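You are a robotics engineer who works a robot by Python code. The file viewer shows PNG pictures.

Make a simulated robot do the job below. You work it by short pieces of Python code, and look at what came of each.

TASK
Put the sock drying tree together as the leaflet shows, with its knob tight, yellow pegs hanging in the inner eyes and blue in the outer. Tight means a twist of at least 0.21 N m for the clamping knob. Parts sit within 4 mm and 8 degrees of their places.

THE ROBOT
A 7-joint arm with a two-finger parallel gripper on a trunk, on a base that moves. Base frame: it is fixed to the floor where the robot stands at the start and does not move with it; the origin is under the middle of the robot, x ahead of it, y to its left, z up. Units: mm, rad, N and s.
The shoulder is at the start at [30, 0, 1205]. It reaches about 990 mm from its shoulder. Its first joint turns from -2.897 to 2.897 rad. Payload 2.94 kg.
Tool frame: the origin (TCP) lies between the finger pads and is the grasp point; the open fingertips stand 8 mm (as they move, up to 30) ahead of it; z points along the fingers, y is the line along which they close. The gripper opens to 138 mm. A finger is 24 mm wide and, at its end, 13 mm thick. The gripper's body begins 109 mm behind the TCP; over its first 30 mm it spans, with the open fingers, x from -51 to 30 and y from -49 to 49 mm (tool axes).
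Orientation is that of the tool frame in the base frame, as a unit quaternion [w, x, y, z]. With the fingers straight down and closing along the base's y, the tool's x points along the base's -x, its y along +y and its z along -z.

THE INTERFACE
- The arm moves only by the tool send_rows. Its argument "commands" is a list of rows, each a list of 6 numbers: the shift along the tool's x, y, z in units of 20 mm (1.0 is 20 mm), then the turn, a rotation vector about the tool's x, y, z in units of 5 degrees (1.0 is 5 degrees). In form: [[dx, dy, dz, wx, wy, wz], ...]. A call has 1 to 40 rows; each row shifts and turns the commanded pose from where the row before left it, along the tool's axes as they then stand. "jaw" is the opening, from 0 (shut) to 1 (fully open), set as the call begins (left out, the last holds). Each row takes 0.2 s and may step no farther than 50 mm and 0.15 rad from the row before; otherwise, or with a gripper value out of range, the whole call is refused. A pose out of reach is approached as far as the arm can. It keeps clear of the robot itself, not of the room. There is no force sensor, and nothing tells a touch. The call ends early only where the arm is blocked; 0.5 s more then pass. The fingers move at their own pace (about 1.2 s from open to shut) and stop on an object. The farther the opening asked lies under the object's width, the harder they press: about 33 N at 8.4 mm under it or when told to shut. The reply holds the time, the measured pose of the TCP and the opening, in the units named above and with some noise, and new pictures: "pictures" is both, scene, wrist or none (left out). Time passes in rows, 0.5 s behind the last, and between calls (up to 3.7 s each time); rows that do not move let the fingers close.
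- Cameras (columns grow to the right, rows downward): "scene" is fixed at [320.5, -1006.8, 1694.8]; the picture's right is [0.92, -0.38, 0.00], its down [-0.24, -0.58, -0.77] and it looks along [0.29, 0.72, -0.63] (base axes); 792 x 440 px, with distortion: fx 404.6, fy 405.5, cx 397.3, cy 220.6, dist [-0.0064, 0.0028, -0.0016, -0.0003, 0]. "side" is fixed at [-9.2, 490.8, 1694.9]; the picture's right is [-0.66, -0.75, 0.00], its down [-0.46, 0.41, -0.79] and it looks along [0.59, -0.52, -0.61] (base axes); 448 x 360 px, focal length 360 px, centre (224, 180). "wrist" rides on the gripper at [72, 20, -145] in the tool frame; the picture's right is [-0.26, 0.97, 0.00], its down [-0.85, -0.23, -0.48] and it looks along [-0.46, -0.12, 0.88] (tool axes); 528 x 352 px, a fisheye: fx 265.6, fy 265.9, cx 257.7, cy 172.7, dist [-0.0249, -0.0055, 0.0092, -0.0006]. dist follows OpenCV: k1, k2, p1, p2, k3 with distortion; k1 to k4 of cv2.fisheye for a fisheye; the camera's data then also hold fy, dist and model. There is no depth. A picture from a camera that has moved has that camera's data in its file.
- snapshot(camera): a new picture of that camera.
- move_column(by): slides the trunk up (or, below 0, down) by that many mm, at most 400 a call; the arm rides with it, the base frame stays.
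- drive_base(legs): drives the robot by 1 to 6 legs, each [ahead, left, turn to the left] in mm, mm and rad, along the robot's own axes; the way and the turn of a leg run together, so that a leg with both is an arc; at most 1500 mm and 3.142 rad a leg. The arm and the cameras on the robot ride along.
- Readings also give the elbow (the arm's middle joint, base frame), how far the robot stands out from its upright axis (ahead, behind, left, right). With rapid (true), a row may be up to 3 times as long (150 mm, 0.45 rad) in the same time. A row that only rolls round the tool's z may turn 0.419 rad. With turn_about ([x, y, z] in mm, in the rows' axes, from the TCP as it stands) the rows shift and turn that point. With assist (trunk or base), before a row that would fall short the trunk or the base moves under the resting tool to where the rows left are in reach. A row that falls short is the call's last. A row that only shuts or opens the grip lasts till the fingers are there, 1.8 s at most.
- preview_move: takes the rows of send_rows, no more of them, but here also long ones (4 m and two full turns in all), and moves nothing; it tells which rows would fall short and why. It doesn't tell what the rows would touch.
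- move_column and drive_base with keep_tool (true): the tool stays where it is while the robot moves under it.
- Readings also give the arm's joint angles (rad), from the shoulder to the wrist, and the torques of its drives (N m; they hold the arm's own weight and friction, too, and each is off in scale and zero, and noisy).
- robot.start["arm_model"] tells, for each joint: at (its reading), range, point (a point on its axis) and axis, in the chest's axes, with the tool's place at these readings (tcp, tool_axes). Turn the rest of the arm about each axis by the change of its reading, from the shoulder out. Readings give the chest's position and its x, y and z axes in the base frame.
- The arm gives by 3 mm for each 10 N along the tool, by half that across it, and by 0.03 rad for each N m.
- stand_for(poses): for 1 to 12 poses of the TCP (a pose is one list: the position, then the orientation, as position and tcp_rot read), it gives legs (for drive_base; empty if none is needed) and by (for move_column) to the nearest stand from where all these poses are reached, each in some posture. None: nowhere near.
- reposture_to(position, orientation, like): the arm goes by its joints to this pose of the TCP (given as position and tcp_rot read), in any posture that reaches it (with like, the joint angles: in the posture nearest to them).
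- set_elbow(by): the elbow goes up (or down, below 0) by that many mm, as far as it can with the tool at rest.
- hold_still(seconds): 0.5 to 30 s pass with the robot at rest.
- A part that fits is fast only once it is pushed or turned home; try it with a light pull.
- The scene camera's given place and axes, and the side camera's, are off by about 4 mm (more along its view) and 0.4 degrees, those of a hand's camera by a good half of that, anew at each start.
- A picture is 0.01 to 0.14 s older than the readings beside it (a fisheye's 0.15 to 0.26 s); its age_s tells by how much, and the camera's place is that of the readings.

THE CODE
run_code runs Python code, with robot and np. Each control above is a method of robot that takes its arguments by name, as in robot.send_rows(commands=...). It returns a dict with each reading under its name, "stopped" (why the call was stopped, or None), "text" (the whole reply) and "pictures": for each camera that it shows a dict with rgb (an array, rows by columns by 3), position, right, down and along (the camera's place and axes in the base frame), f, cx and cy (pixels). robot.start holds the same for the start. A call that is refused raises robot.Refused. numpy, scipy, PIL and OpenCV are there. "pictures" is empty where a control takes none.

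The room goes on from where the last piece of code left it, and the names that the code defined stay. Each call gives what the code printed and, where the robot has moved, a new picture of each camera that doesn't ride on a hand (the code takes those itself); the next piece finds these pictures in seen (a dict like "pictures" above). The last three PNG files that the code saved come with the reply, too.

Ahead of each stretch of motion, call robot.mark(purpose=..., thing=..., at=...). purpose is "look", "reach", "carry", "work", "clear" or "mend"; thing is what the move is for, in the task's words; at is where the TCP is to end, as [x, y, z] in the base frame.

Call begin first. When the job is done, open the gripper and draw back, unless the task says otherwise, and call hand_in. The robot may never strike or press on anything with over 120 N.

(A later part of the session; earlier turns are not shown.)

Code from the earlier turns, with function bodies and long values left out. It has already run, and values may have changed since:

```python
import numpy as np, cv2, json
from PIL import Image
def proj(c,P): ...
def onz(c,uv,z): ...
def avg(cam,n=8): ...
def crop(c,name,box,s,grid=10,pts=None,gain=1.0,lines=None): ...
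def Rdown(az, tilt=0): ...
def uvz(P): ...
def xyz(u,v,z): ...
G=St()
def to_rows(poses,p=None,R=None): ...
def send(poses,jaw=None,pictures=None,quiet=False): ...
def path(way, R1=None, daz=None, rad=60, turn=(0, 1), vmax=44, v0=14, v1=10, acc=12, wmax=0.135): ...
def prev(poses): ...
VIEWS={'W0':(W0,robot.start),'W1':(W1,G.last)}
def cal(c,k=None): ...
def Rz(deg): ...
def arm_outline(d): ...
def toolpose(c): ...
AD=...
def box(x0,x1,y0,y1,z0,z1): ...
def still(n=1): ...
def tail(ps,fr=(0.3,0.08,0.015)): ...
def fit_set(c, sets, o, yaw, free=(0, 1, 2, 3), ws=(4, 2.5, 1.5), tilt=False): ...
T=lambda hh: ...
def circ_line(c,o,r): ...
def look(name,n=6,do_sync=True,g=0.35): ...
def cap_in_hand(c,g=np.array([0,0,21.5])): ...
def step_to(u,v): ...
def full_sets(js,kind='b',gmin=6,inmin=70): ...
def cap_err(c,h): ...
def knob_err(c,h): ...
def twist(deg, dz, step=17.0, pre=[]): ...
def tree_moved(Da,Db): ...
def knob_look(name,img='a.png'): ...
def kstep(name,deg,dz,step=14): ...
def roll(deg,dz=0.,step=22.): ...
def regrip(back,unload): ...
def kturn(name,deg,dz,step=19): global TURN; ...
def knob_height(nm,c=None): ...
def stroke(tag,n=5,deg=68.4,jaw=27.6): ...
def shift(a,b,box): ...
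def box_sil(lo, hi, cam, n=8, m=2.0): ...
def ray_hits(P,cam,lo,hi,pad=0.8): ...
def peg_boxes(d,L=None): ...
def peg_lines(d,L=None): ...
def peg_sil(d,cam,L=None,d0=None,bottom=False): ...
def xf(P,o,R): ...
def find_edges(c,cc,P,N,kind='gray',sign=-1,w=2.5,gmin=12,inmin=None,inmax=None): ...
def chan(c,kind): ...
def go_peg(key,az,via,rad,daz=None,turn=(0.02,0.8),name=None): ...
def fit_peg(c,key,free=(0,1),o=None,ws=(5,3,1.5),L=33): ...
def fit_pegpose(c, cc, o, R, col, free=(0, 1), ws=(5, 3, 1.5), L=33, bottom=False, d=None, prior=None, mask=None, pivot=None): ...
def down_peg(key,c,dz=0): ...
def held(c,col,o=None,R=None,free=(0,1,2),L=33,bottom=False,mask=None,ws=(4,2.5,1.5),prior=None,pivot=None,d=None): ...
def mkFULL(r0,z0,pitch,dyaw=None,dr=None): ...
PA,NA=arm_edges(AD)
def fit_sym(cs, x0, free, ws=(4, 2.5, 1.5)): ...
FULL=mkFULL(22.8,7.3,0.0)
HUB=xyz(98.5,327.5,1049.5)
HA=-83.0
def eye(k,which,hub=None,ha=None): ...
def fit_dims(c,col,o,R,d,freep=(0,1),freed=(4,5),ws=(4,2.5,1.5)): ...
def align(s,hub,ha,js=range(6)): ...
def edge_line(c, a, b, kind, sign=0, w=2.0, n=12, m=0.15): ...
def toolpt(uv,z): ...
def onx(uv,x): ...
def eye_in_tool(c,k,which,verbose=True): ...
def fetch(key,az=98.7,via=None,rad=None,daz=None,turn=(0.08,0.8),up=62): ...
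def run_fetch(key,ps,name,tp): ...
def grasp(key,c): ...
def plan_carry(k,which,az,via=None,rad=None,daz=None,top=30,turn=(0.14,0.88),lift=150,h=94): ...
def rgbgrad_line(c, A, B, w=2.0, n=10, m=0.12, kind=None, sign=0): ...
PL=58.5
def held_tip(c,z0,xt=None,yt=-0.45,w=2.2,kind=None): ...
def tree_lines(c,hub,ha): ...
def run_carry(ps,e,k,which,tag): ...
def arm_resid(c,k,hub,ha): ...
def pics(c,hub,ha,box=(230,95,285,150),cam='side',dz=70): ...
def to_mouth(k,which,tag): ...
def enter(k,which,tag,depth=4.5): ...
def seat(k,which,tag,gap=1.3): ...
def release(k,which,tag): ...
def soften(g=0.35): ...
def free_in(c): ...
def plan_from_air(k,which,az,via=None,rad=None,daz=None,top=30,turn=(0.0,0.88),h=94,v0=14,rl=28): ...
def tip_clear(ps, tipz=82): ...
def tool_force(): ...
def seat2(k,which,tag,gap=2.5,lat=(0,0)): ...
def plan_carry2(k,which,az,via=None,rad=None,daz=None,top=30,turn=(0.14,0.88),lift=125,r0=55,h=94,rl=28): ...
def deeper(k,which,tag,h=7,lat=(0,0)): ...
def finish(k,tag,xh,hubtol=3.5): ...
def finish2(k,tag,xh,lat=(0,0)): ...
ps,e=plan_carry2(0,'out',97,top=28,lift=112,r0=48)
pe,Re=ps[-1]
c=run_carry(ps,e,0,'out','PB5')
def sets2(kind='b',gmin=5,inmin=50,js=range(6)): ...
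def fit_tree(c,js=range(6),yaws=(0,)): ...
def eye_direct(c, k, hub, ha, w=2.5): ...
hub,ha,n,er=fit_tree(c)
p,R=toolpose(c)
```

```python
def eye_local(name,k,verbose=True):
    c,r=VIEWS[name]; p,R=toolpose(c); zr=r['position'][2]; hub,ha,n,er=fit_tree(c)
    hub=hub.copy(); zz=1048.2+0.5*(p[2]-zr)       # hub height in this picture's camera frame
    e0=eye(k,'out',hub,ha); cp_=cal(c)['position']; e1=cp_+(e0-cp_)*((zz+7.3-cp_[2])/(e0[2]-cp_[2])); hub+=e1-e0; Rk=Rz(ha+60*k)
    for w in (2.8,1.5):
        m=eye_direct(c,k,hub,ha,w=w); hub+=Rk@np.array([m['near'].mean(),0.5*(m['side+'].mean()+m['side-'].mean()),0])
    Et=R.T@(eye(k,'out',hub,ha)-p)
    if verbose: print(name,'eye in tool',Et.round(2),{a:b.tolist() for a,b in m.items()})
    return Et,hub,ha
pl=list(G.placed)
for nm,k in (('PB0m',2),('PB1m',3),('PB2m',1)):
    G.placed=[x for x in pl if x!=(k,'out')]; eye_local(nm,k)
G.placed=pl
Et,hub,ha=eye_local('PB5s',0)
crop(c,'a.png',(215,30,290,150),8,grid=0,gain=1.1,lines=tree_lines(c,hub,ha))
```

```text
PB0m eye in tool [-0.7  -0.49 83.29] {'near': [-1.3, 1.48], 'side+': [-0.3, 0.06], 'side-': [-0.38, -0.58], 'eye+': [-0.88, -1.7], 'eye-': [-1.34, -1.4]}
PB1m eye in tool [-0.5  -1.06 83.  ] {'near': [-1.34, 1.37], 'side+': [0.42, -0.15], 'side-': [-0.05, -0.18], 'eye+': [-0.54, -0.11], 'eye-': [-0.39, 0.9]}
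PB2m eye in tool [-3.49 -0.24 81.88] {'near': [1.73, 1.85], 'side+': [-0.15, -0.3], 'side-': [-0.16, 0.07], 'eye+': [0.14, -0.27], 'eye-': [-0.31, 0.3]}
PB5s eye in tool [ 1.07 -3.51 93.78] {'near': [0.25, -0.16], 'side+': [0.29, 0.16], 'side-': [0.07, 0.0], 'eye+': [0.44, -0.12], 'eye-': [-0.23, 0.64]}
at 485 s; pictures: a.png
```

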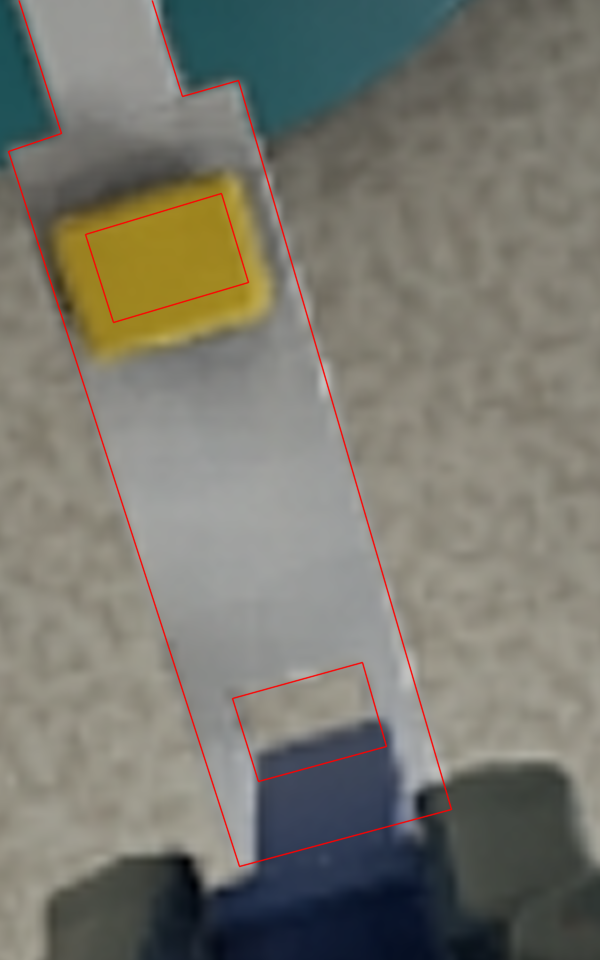

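```python
def eye_sh(name,k,hub0,ha):
    # eye from the arm's shoulders and sides; height from the readings
    c,r=VIEWS[name]; cc=cal(c); p,R=toolpose(c); hub=hub0.copy(); hub[2]=1048.2+0.5*(p[2]-r['position'][2]); Rk=Rz(ha+60*k); wn,wp,x1,x2,e1,e2,el,ew=AD
    for w in (3.0,1.5,1.5):
        o=hub+Rz(ha)@FULL[k][0]; m={}
        for nm,A,B,ax in (('sh+',(x1,wn/2+1.5,0),(x1,wp/2-1,0),0),('sh-',(x1,-wn/2-1.5,0),(x1,-wp/2+1,0),0),('s+',(e1+16,wp/2,0),(e2-2,wp/2,0),1),('s-',(e1+16,-wp/2,0),(e2-2,-wp/2,0),1)):
            a,b=proj(cc,o+np.array([A,B])@Rk.T); Q,g=edge_line(c,a,b,'r' if ax==0 else 'b',w=w,n=6 if ax==0 else 14,m=0.05); m[nm]=round(np.median(((np.atleast_2d(onz(cc,Q,o[2]))-o)@Rk)[:,ax])-A[ax],2)
        hub+=Rk@np.array([0.5*(m['sh+']+m['sh-']),0.5*(m['s+']+m['s-']),0])
    Et=R.T@(eye(k,'out',hub,ha)-p); print(name,'eye in tool',Et.round(2),m); return Et,hub
E0,hubL=eye_sh('PB5s',0,hub,ha); off=Et-E0; print('offset of this method',off.round(2))
G.Et=Et.copy(); G.yaw=0.25; G.tip=np.array([-0.15,-1.05,G.z0+PL]); G.Et[2]-=0.2; soften()
d=G.Et-G.tip; R=G.cR; tp=G.cp+R@(d-[0,0,3.0])
send(tail(path([G.cp+R@np.r_[d[:2],(d[2]-3)*0.6],tp],Rz(G.yaw*0.7)@G.cR,rad=[3],vmax=8,v0=6,v1=4,acc=3),fr=(0.2,)))
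c=look('PB5m',do_sync=False); G.r0=G.last; G.c0=c
E1,h1=eye_sh('PB5m',0,hubL,ha); G.Et=E1+off; print('to go',(G.Et-G.tip).round(2)); pics(c,h1,ha)
crop(c,'b.png',(215,30,290,150),8,grid=0,gain=1.1,lines=tree_lines(c,h1,ha))
```

```text
PB5s eye in tool [ 1.16 -3.63 93.78] {'sh+': np.float64(-0.04), 'sh-': np.float64(0.04), 's+': np.float64(0.08), 's-': np.float64(-0.11)}
offset of this method [-0.09  0.12  0.  ]
t 485.5 stop None p [ 577.2  191.1 1139.6] uv [ 94.3 178.9] az 97.1 open 20.0 | err [-0.6 -0.8  0.5] [-0.01  0.03  0.03]
   q [-0.206, 0.593, 0.915, 1.538, -0.485, 1.253, 2.784] tq [0.46, -14.31, 4.54, -7.47, -0.17, -0.17, -0.02] base [257.4, -244.3, 0.149] chest [257.7, -242.5, 1205.9]
PB5m tool [  94.89  178.58 1138.66] az 97.24 off cmd (u,v,z) [-0.19 -0.98 -0.4 ] rot [-0.07 -0.05  0.13]
PB5m eye in tool [-0.18 -1.33 83.63] {'sh+': np.float64(0.08), 'sh-': np.float64(-0.08), 's+': np.float64(0.17), 's-': np.float64(-0.17)}
to go [-0.12 -0.17  3.65]
at 486 s; pictures: scene, side, a.png, b.png
```

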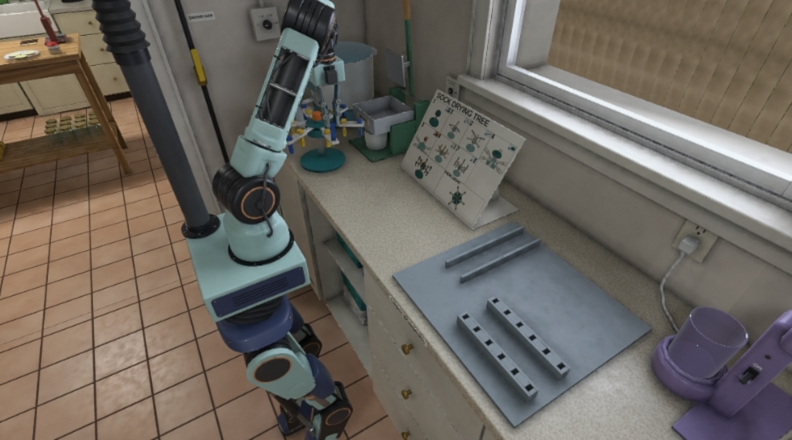

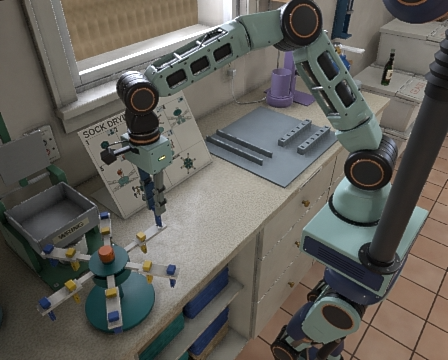

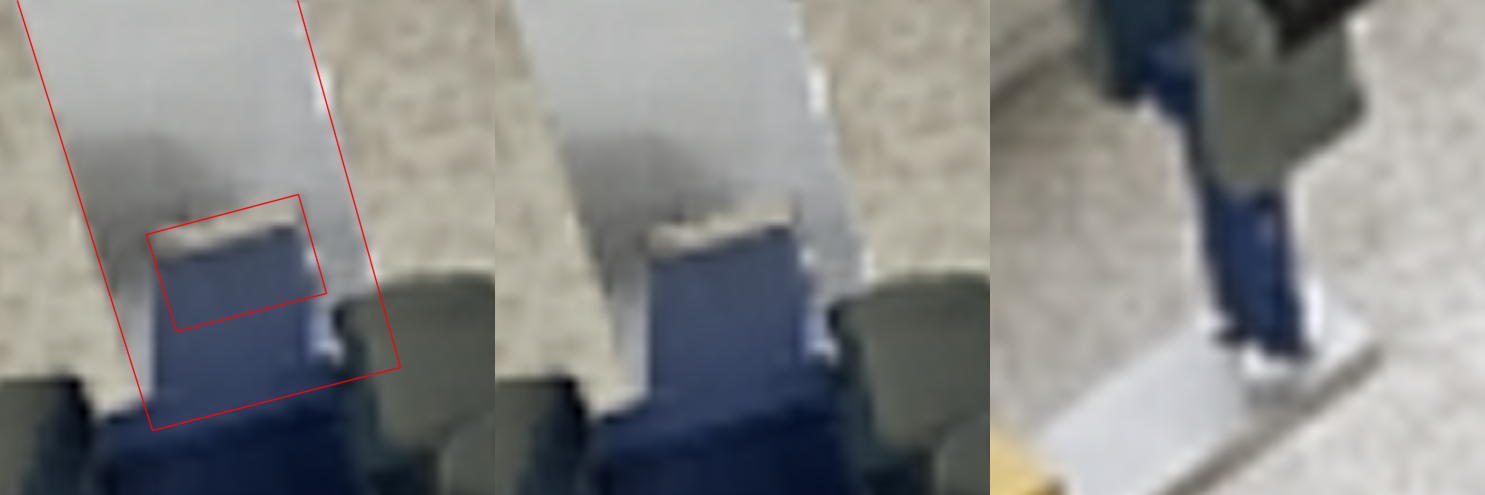

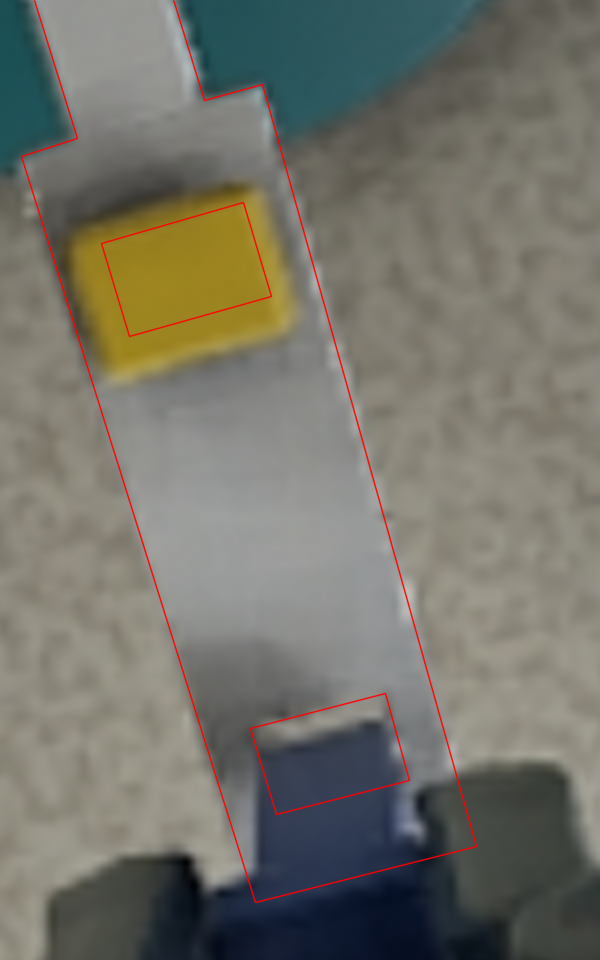

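```python
eye_in_tool_old=eye_in_tool; HAL=ha
def eye_in_tool(c,k,which,verbose=True):
    name=[n for n in VIEWS if VIEWS[n][0] is c][-1]; E,h=eye_sh(name,k,h1,HAL); return E+off,0.0,h,HAL
G.yaw=0.0; G.Et[2]-=0.3
c=finish(0,'PB5',-0.25)
```

```text
PB5n tool [  94.17  180.46 1132.69] az 97.21 off cmd (u,v,z) [-0.91  0.9   1.77] rot [-0.17 -0.07  0.1 ]
PB5n eye in tool [-0.12 -1.01 76.25] {'sh+': np.float64(0.07), 'sh-': np.float64(-0.05), 's+': np.float64(0.1), 's-': np.float64(-0.05)}
F [-0.1  0.6 -0.3] to go [-0.06  0.15 -3.74] head shift (array([-0.04, -0.01], dtype=float32), 0.999)
[ 0.1  0.1 -0.3]
PB5o tool [  94.93  179.29 1126.36] az 97.17 off cmd (u,v,z) [-0.23 -0.27  1.44] rot [-0.15 -0.1   0.07]
PB5o eye in tool [ 0.09 -0.86 70.83] {'sh+': np.float64(0.1), 'sh-': np.float64(-0.09), 's+': np.float64(0.08), 's-': np.float64(-0.08)}
F [ 0.  -0.5  1. ] tool [ 0.2  0.1 -0.6] to go [ 0.15  0.3  -9.15] (array([-0.05, -0.03], dtype=float32), 0.996)
[ 0.17 -0.15 37.03]
PB5p tool [  95.64  180.12 1088.78] az 97.19 off cmd (u,v,z) [0.6  0.38 0.89] rot [-0.18 -0.16  0.08]
PB5p eye in tool [-0.09 -0.87 33.44] {'sh+': np.float64(0.04), 'sh-': np.float64(-0.04), 's+': np.float64(-0.12), 's-': np.float64(0.11)}
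F [ 1.   1.4 -1. ] tool [-0.2  0.2 -0.1] gap 1.96 by height 1.66
at 489 s; pictures: scene, side, a.png
```

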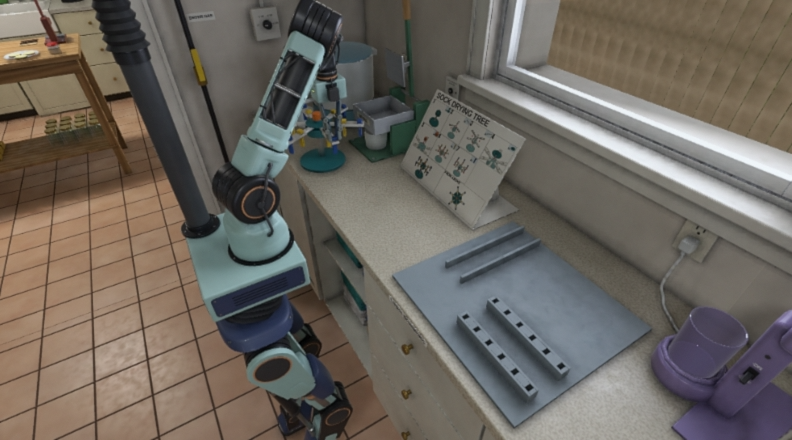

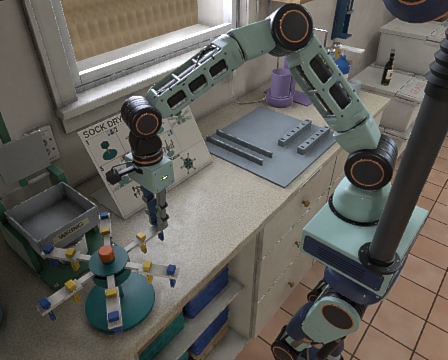

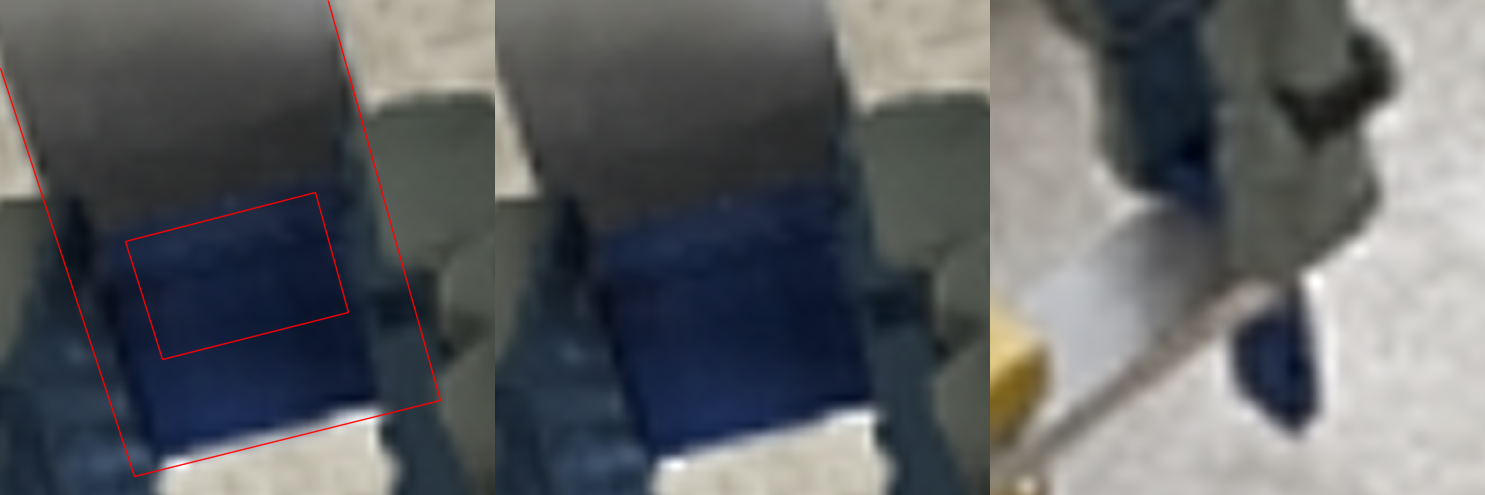

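```python
end=xyz(105,0,1215)
robot.mark(purpose='clear',thing='blue peg 6',at=end.tolist())
send(still(2),jaw=36,quiet=True); c=look('PB5r'); G.placed.append((0,'out'))
ps=tail(path([G.cp+[0,0,100],end],Rdown(105),rad=[60],turn=(0.3,1),v0=10),fr=(0.2,)); prev(ps); send(ps,jaw=100)
sd=avg('side',16); sc=avg('scene',16)
Image.fromarray(np.hstack([crop(G.c1,None,(225,115,290,180),6,grid=0,gain=1.5),crop(c,None,(225,115,290,180),6,grid=0,gain=1.5)])).save('c.png')
crop(sd,'a.png',(25,200,195,345),7,grid=0,gain=1.3); crop(sc,'b.png',(260,90,380,180),9,grid=0,gain=1.4)
```

```text
PB5r tool [  95.56  180.05 1088.77] az 97.19 off cmd (u,v,z) [0.52 0.31 0.88] rot [-0.17 -0.17  0.08]
preview: every row is in reach
t 491.9 stop None p [ 614.4   14.2 1214.2] uv [104.4  -1.6] az 105.0 open 100.1 | err [-0.4 -1.7 -0.8] [0.05 0.25 0.02]
   q [0.457, 0.194, 1.096, 1.782, -0.178, 1.276, 2.14] tq [0.49, -7.01, 2.35, -8.31, -0.06, -0.15, -0.01] base [257.4, -244.2, 0.149] chest [259.4, -242.5, 1205.4]
at 492 s; pictures: scene, side, c.png, a.png, b.png
```

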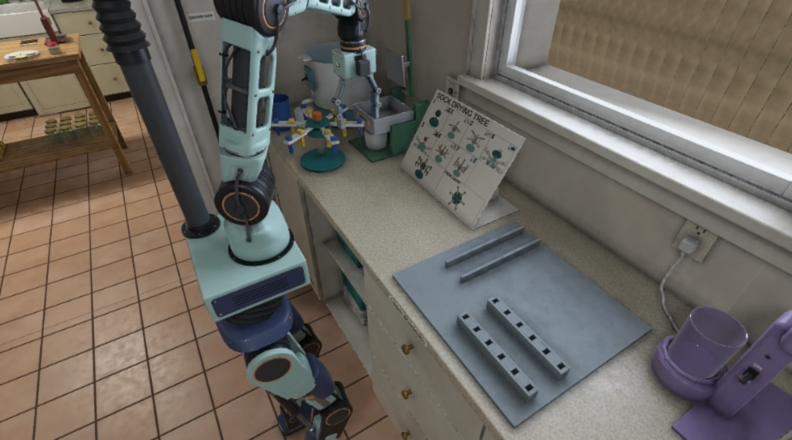

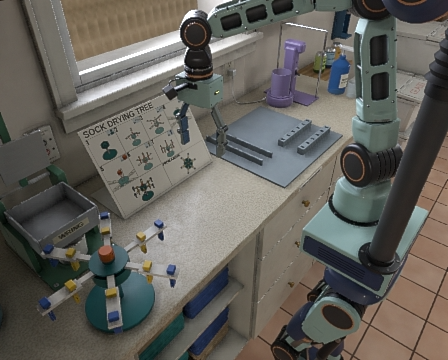

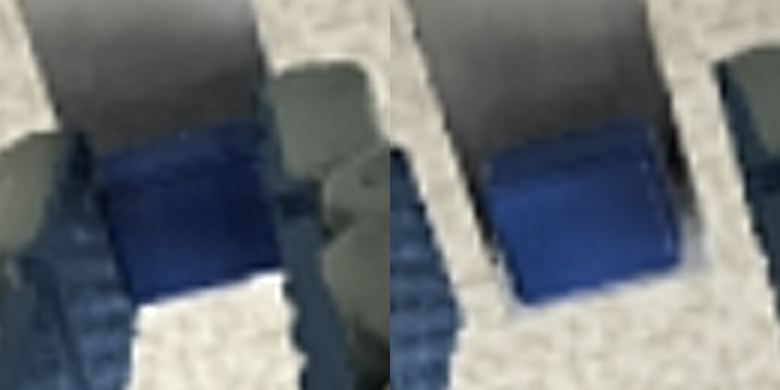

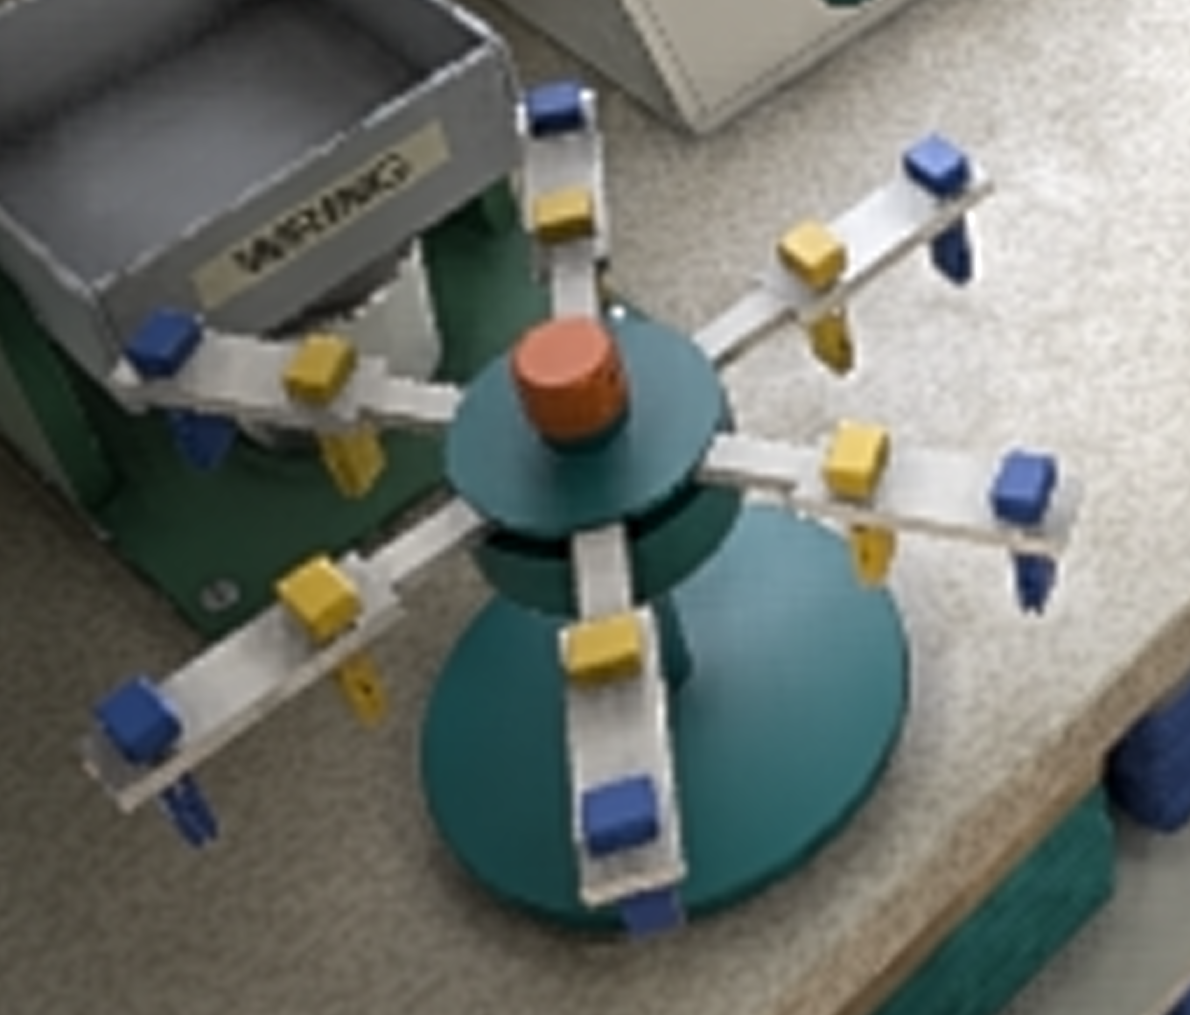

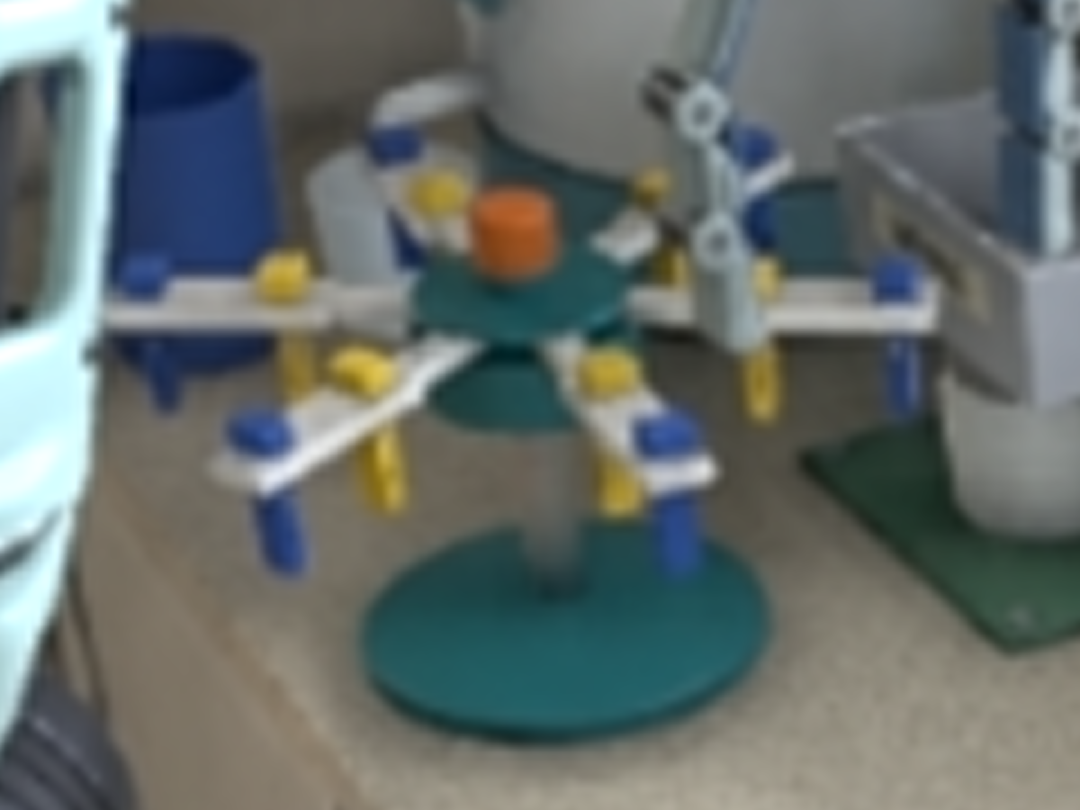

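```python
hubF=xyz(98.5,327.2,1048.3); s2,b=align(sd,hubF,-83.0); print(b)
Ls=[proj(s2,hubF+(FULL[j][0]+np.array(l)@FULL[j][1].T)@Rz(-83).T) for j in range(6) for l in arm_outline(AD)[:1]]
for k in range(6):
    for w in ('in','out'):
        o=eye(k,w,hubF,-83.0)+[0,0,10]; Rk=Rz(-83+60*k)
        Ls+=[proj(s2,o+np.array(l)@Rk.T) for l in box(-7.7,7.7,-10,10,-10,0)]+[proj(s2,o+np.array([[0,0,-20],[0,0,-58.5]]))]
crop(sd,'a.png',(25,200,195,345),8,grid=0,gain=1.3,lines=Ls)
st=robot.start['pictures']
Image.fromarray(np.vstack([np.hstack([st['scene']['rgb'],np.clip(sc['rgb'],0,255).astype(np.uint8)]),np.pad(np.hstack([st['side']['rgb'],np.clip(sd['rgb'],0,255).astype(np.uint8)]),((0,0),(0,1584-896),(0,0)))])).save('b.png')
```

```text
(np.float64(24.18357251985163), np.float64(0.5999999999999801), np.float64(-1.7763568394002505e-14))
at 492 s; pictures: a.png, b.png
```

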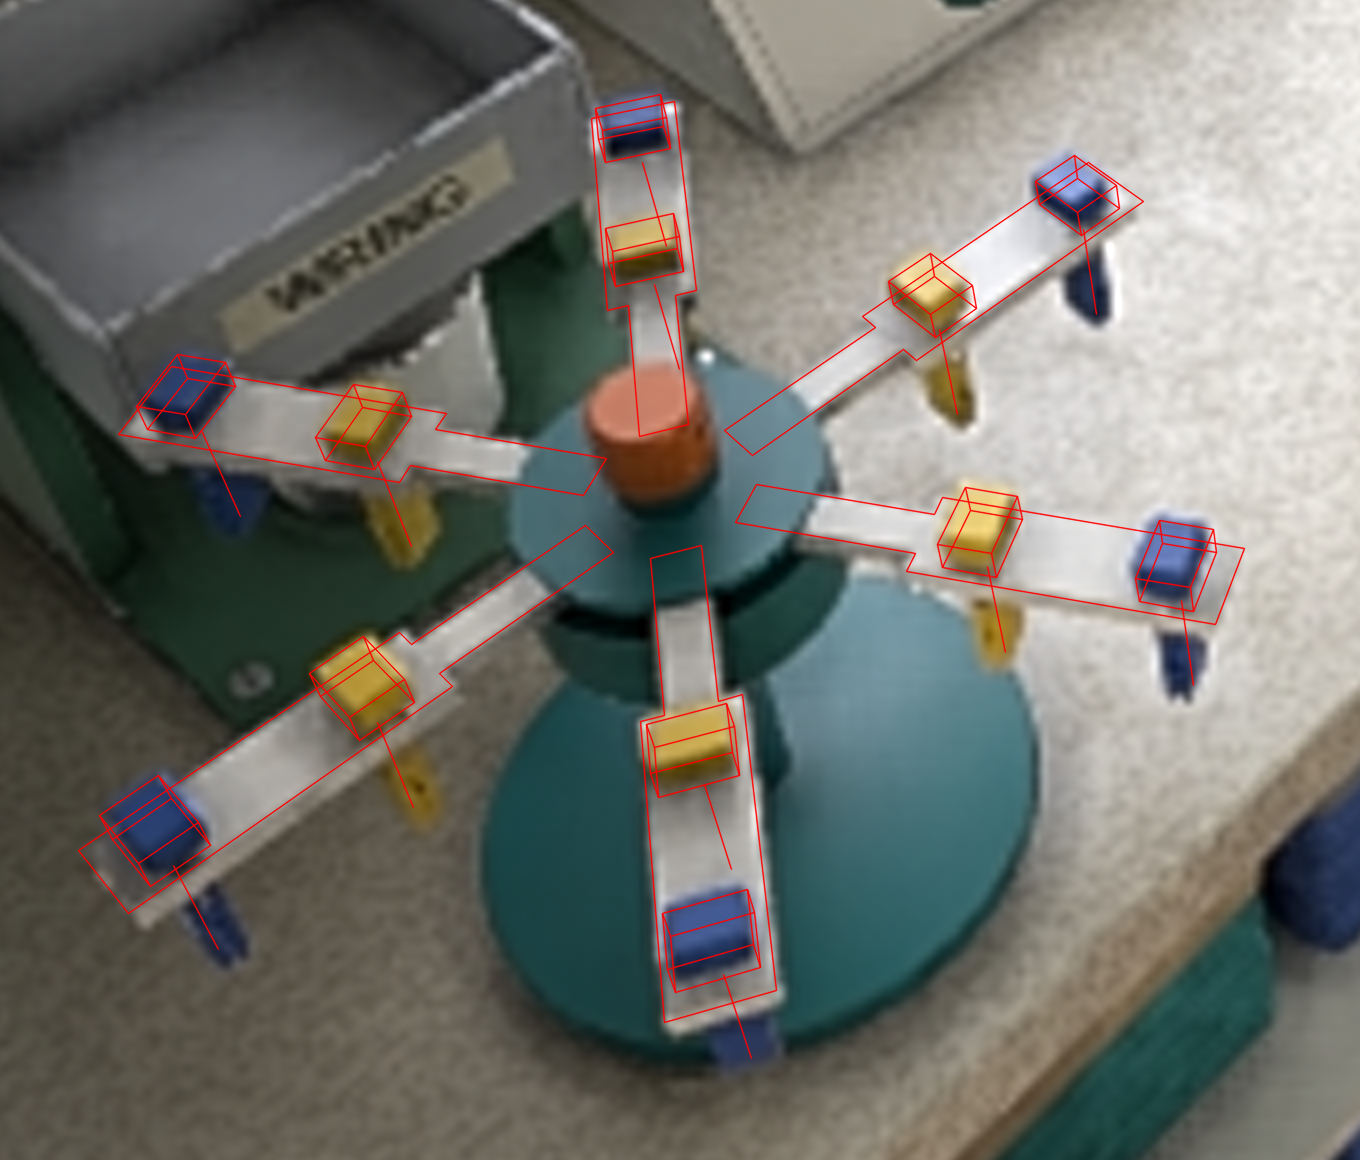

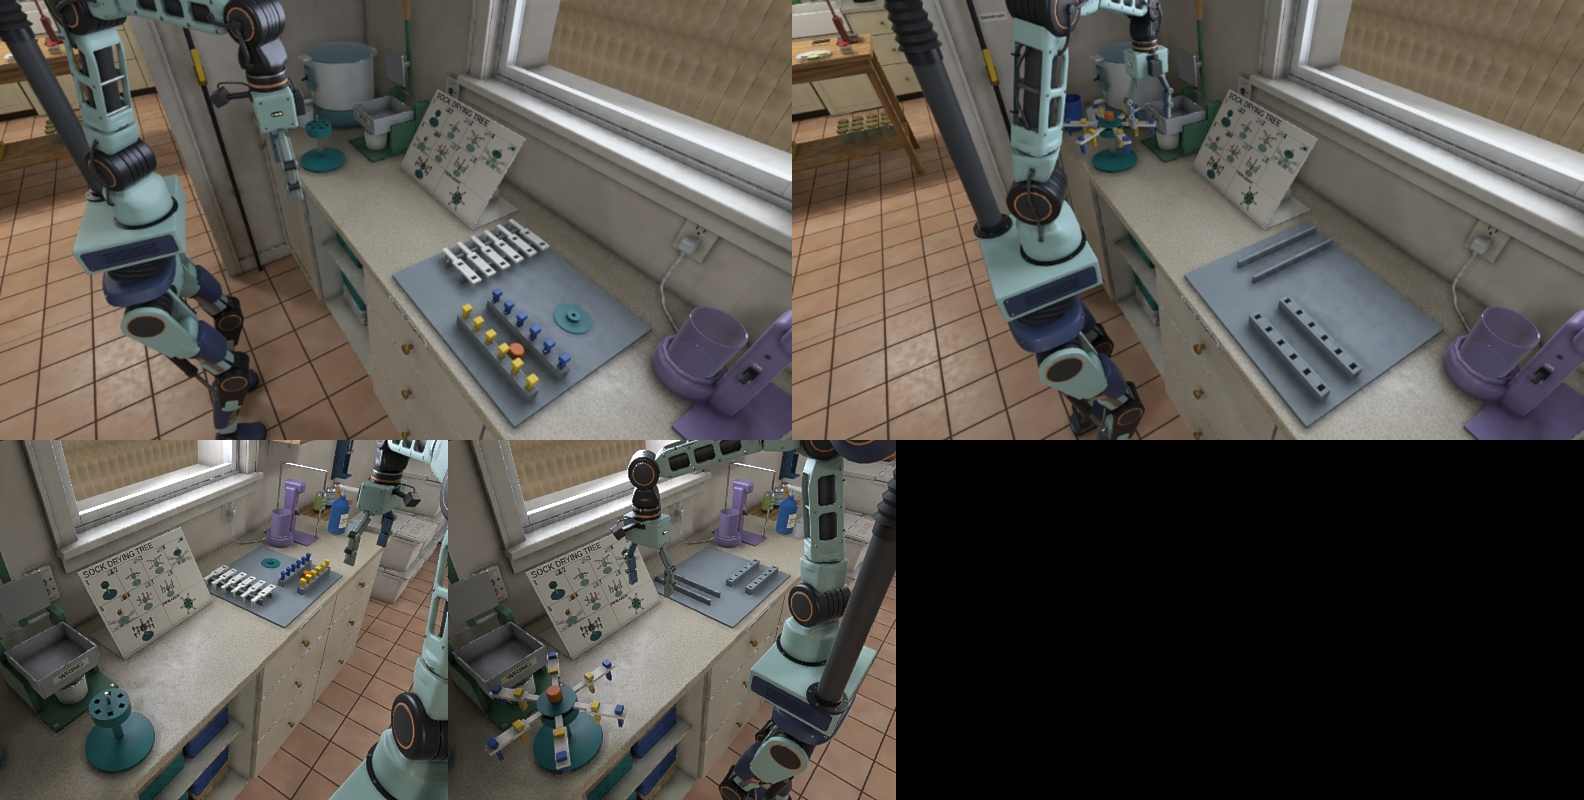

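Request:
hand_in()

```text
Handed in.
```

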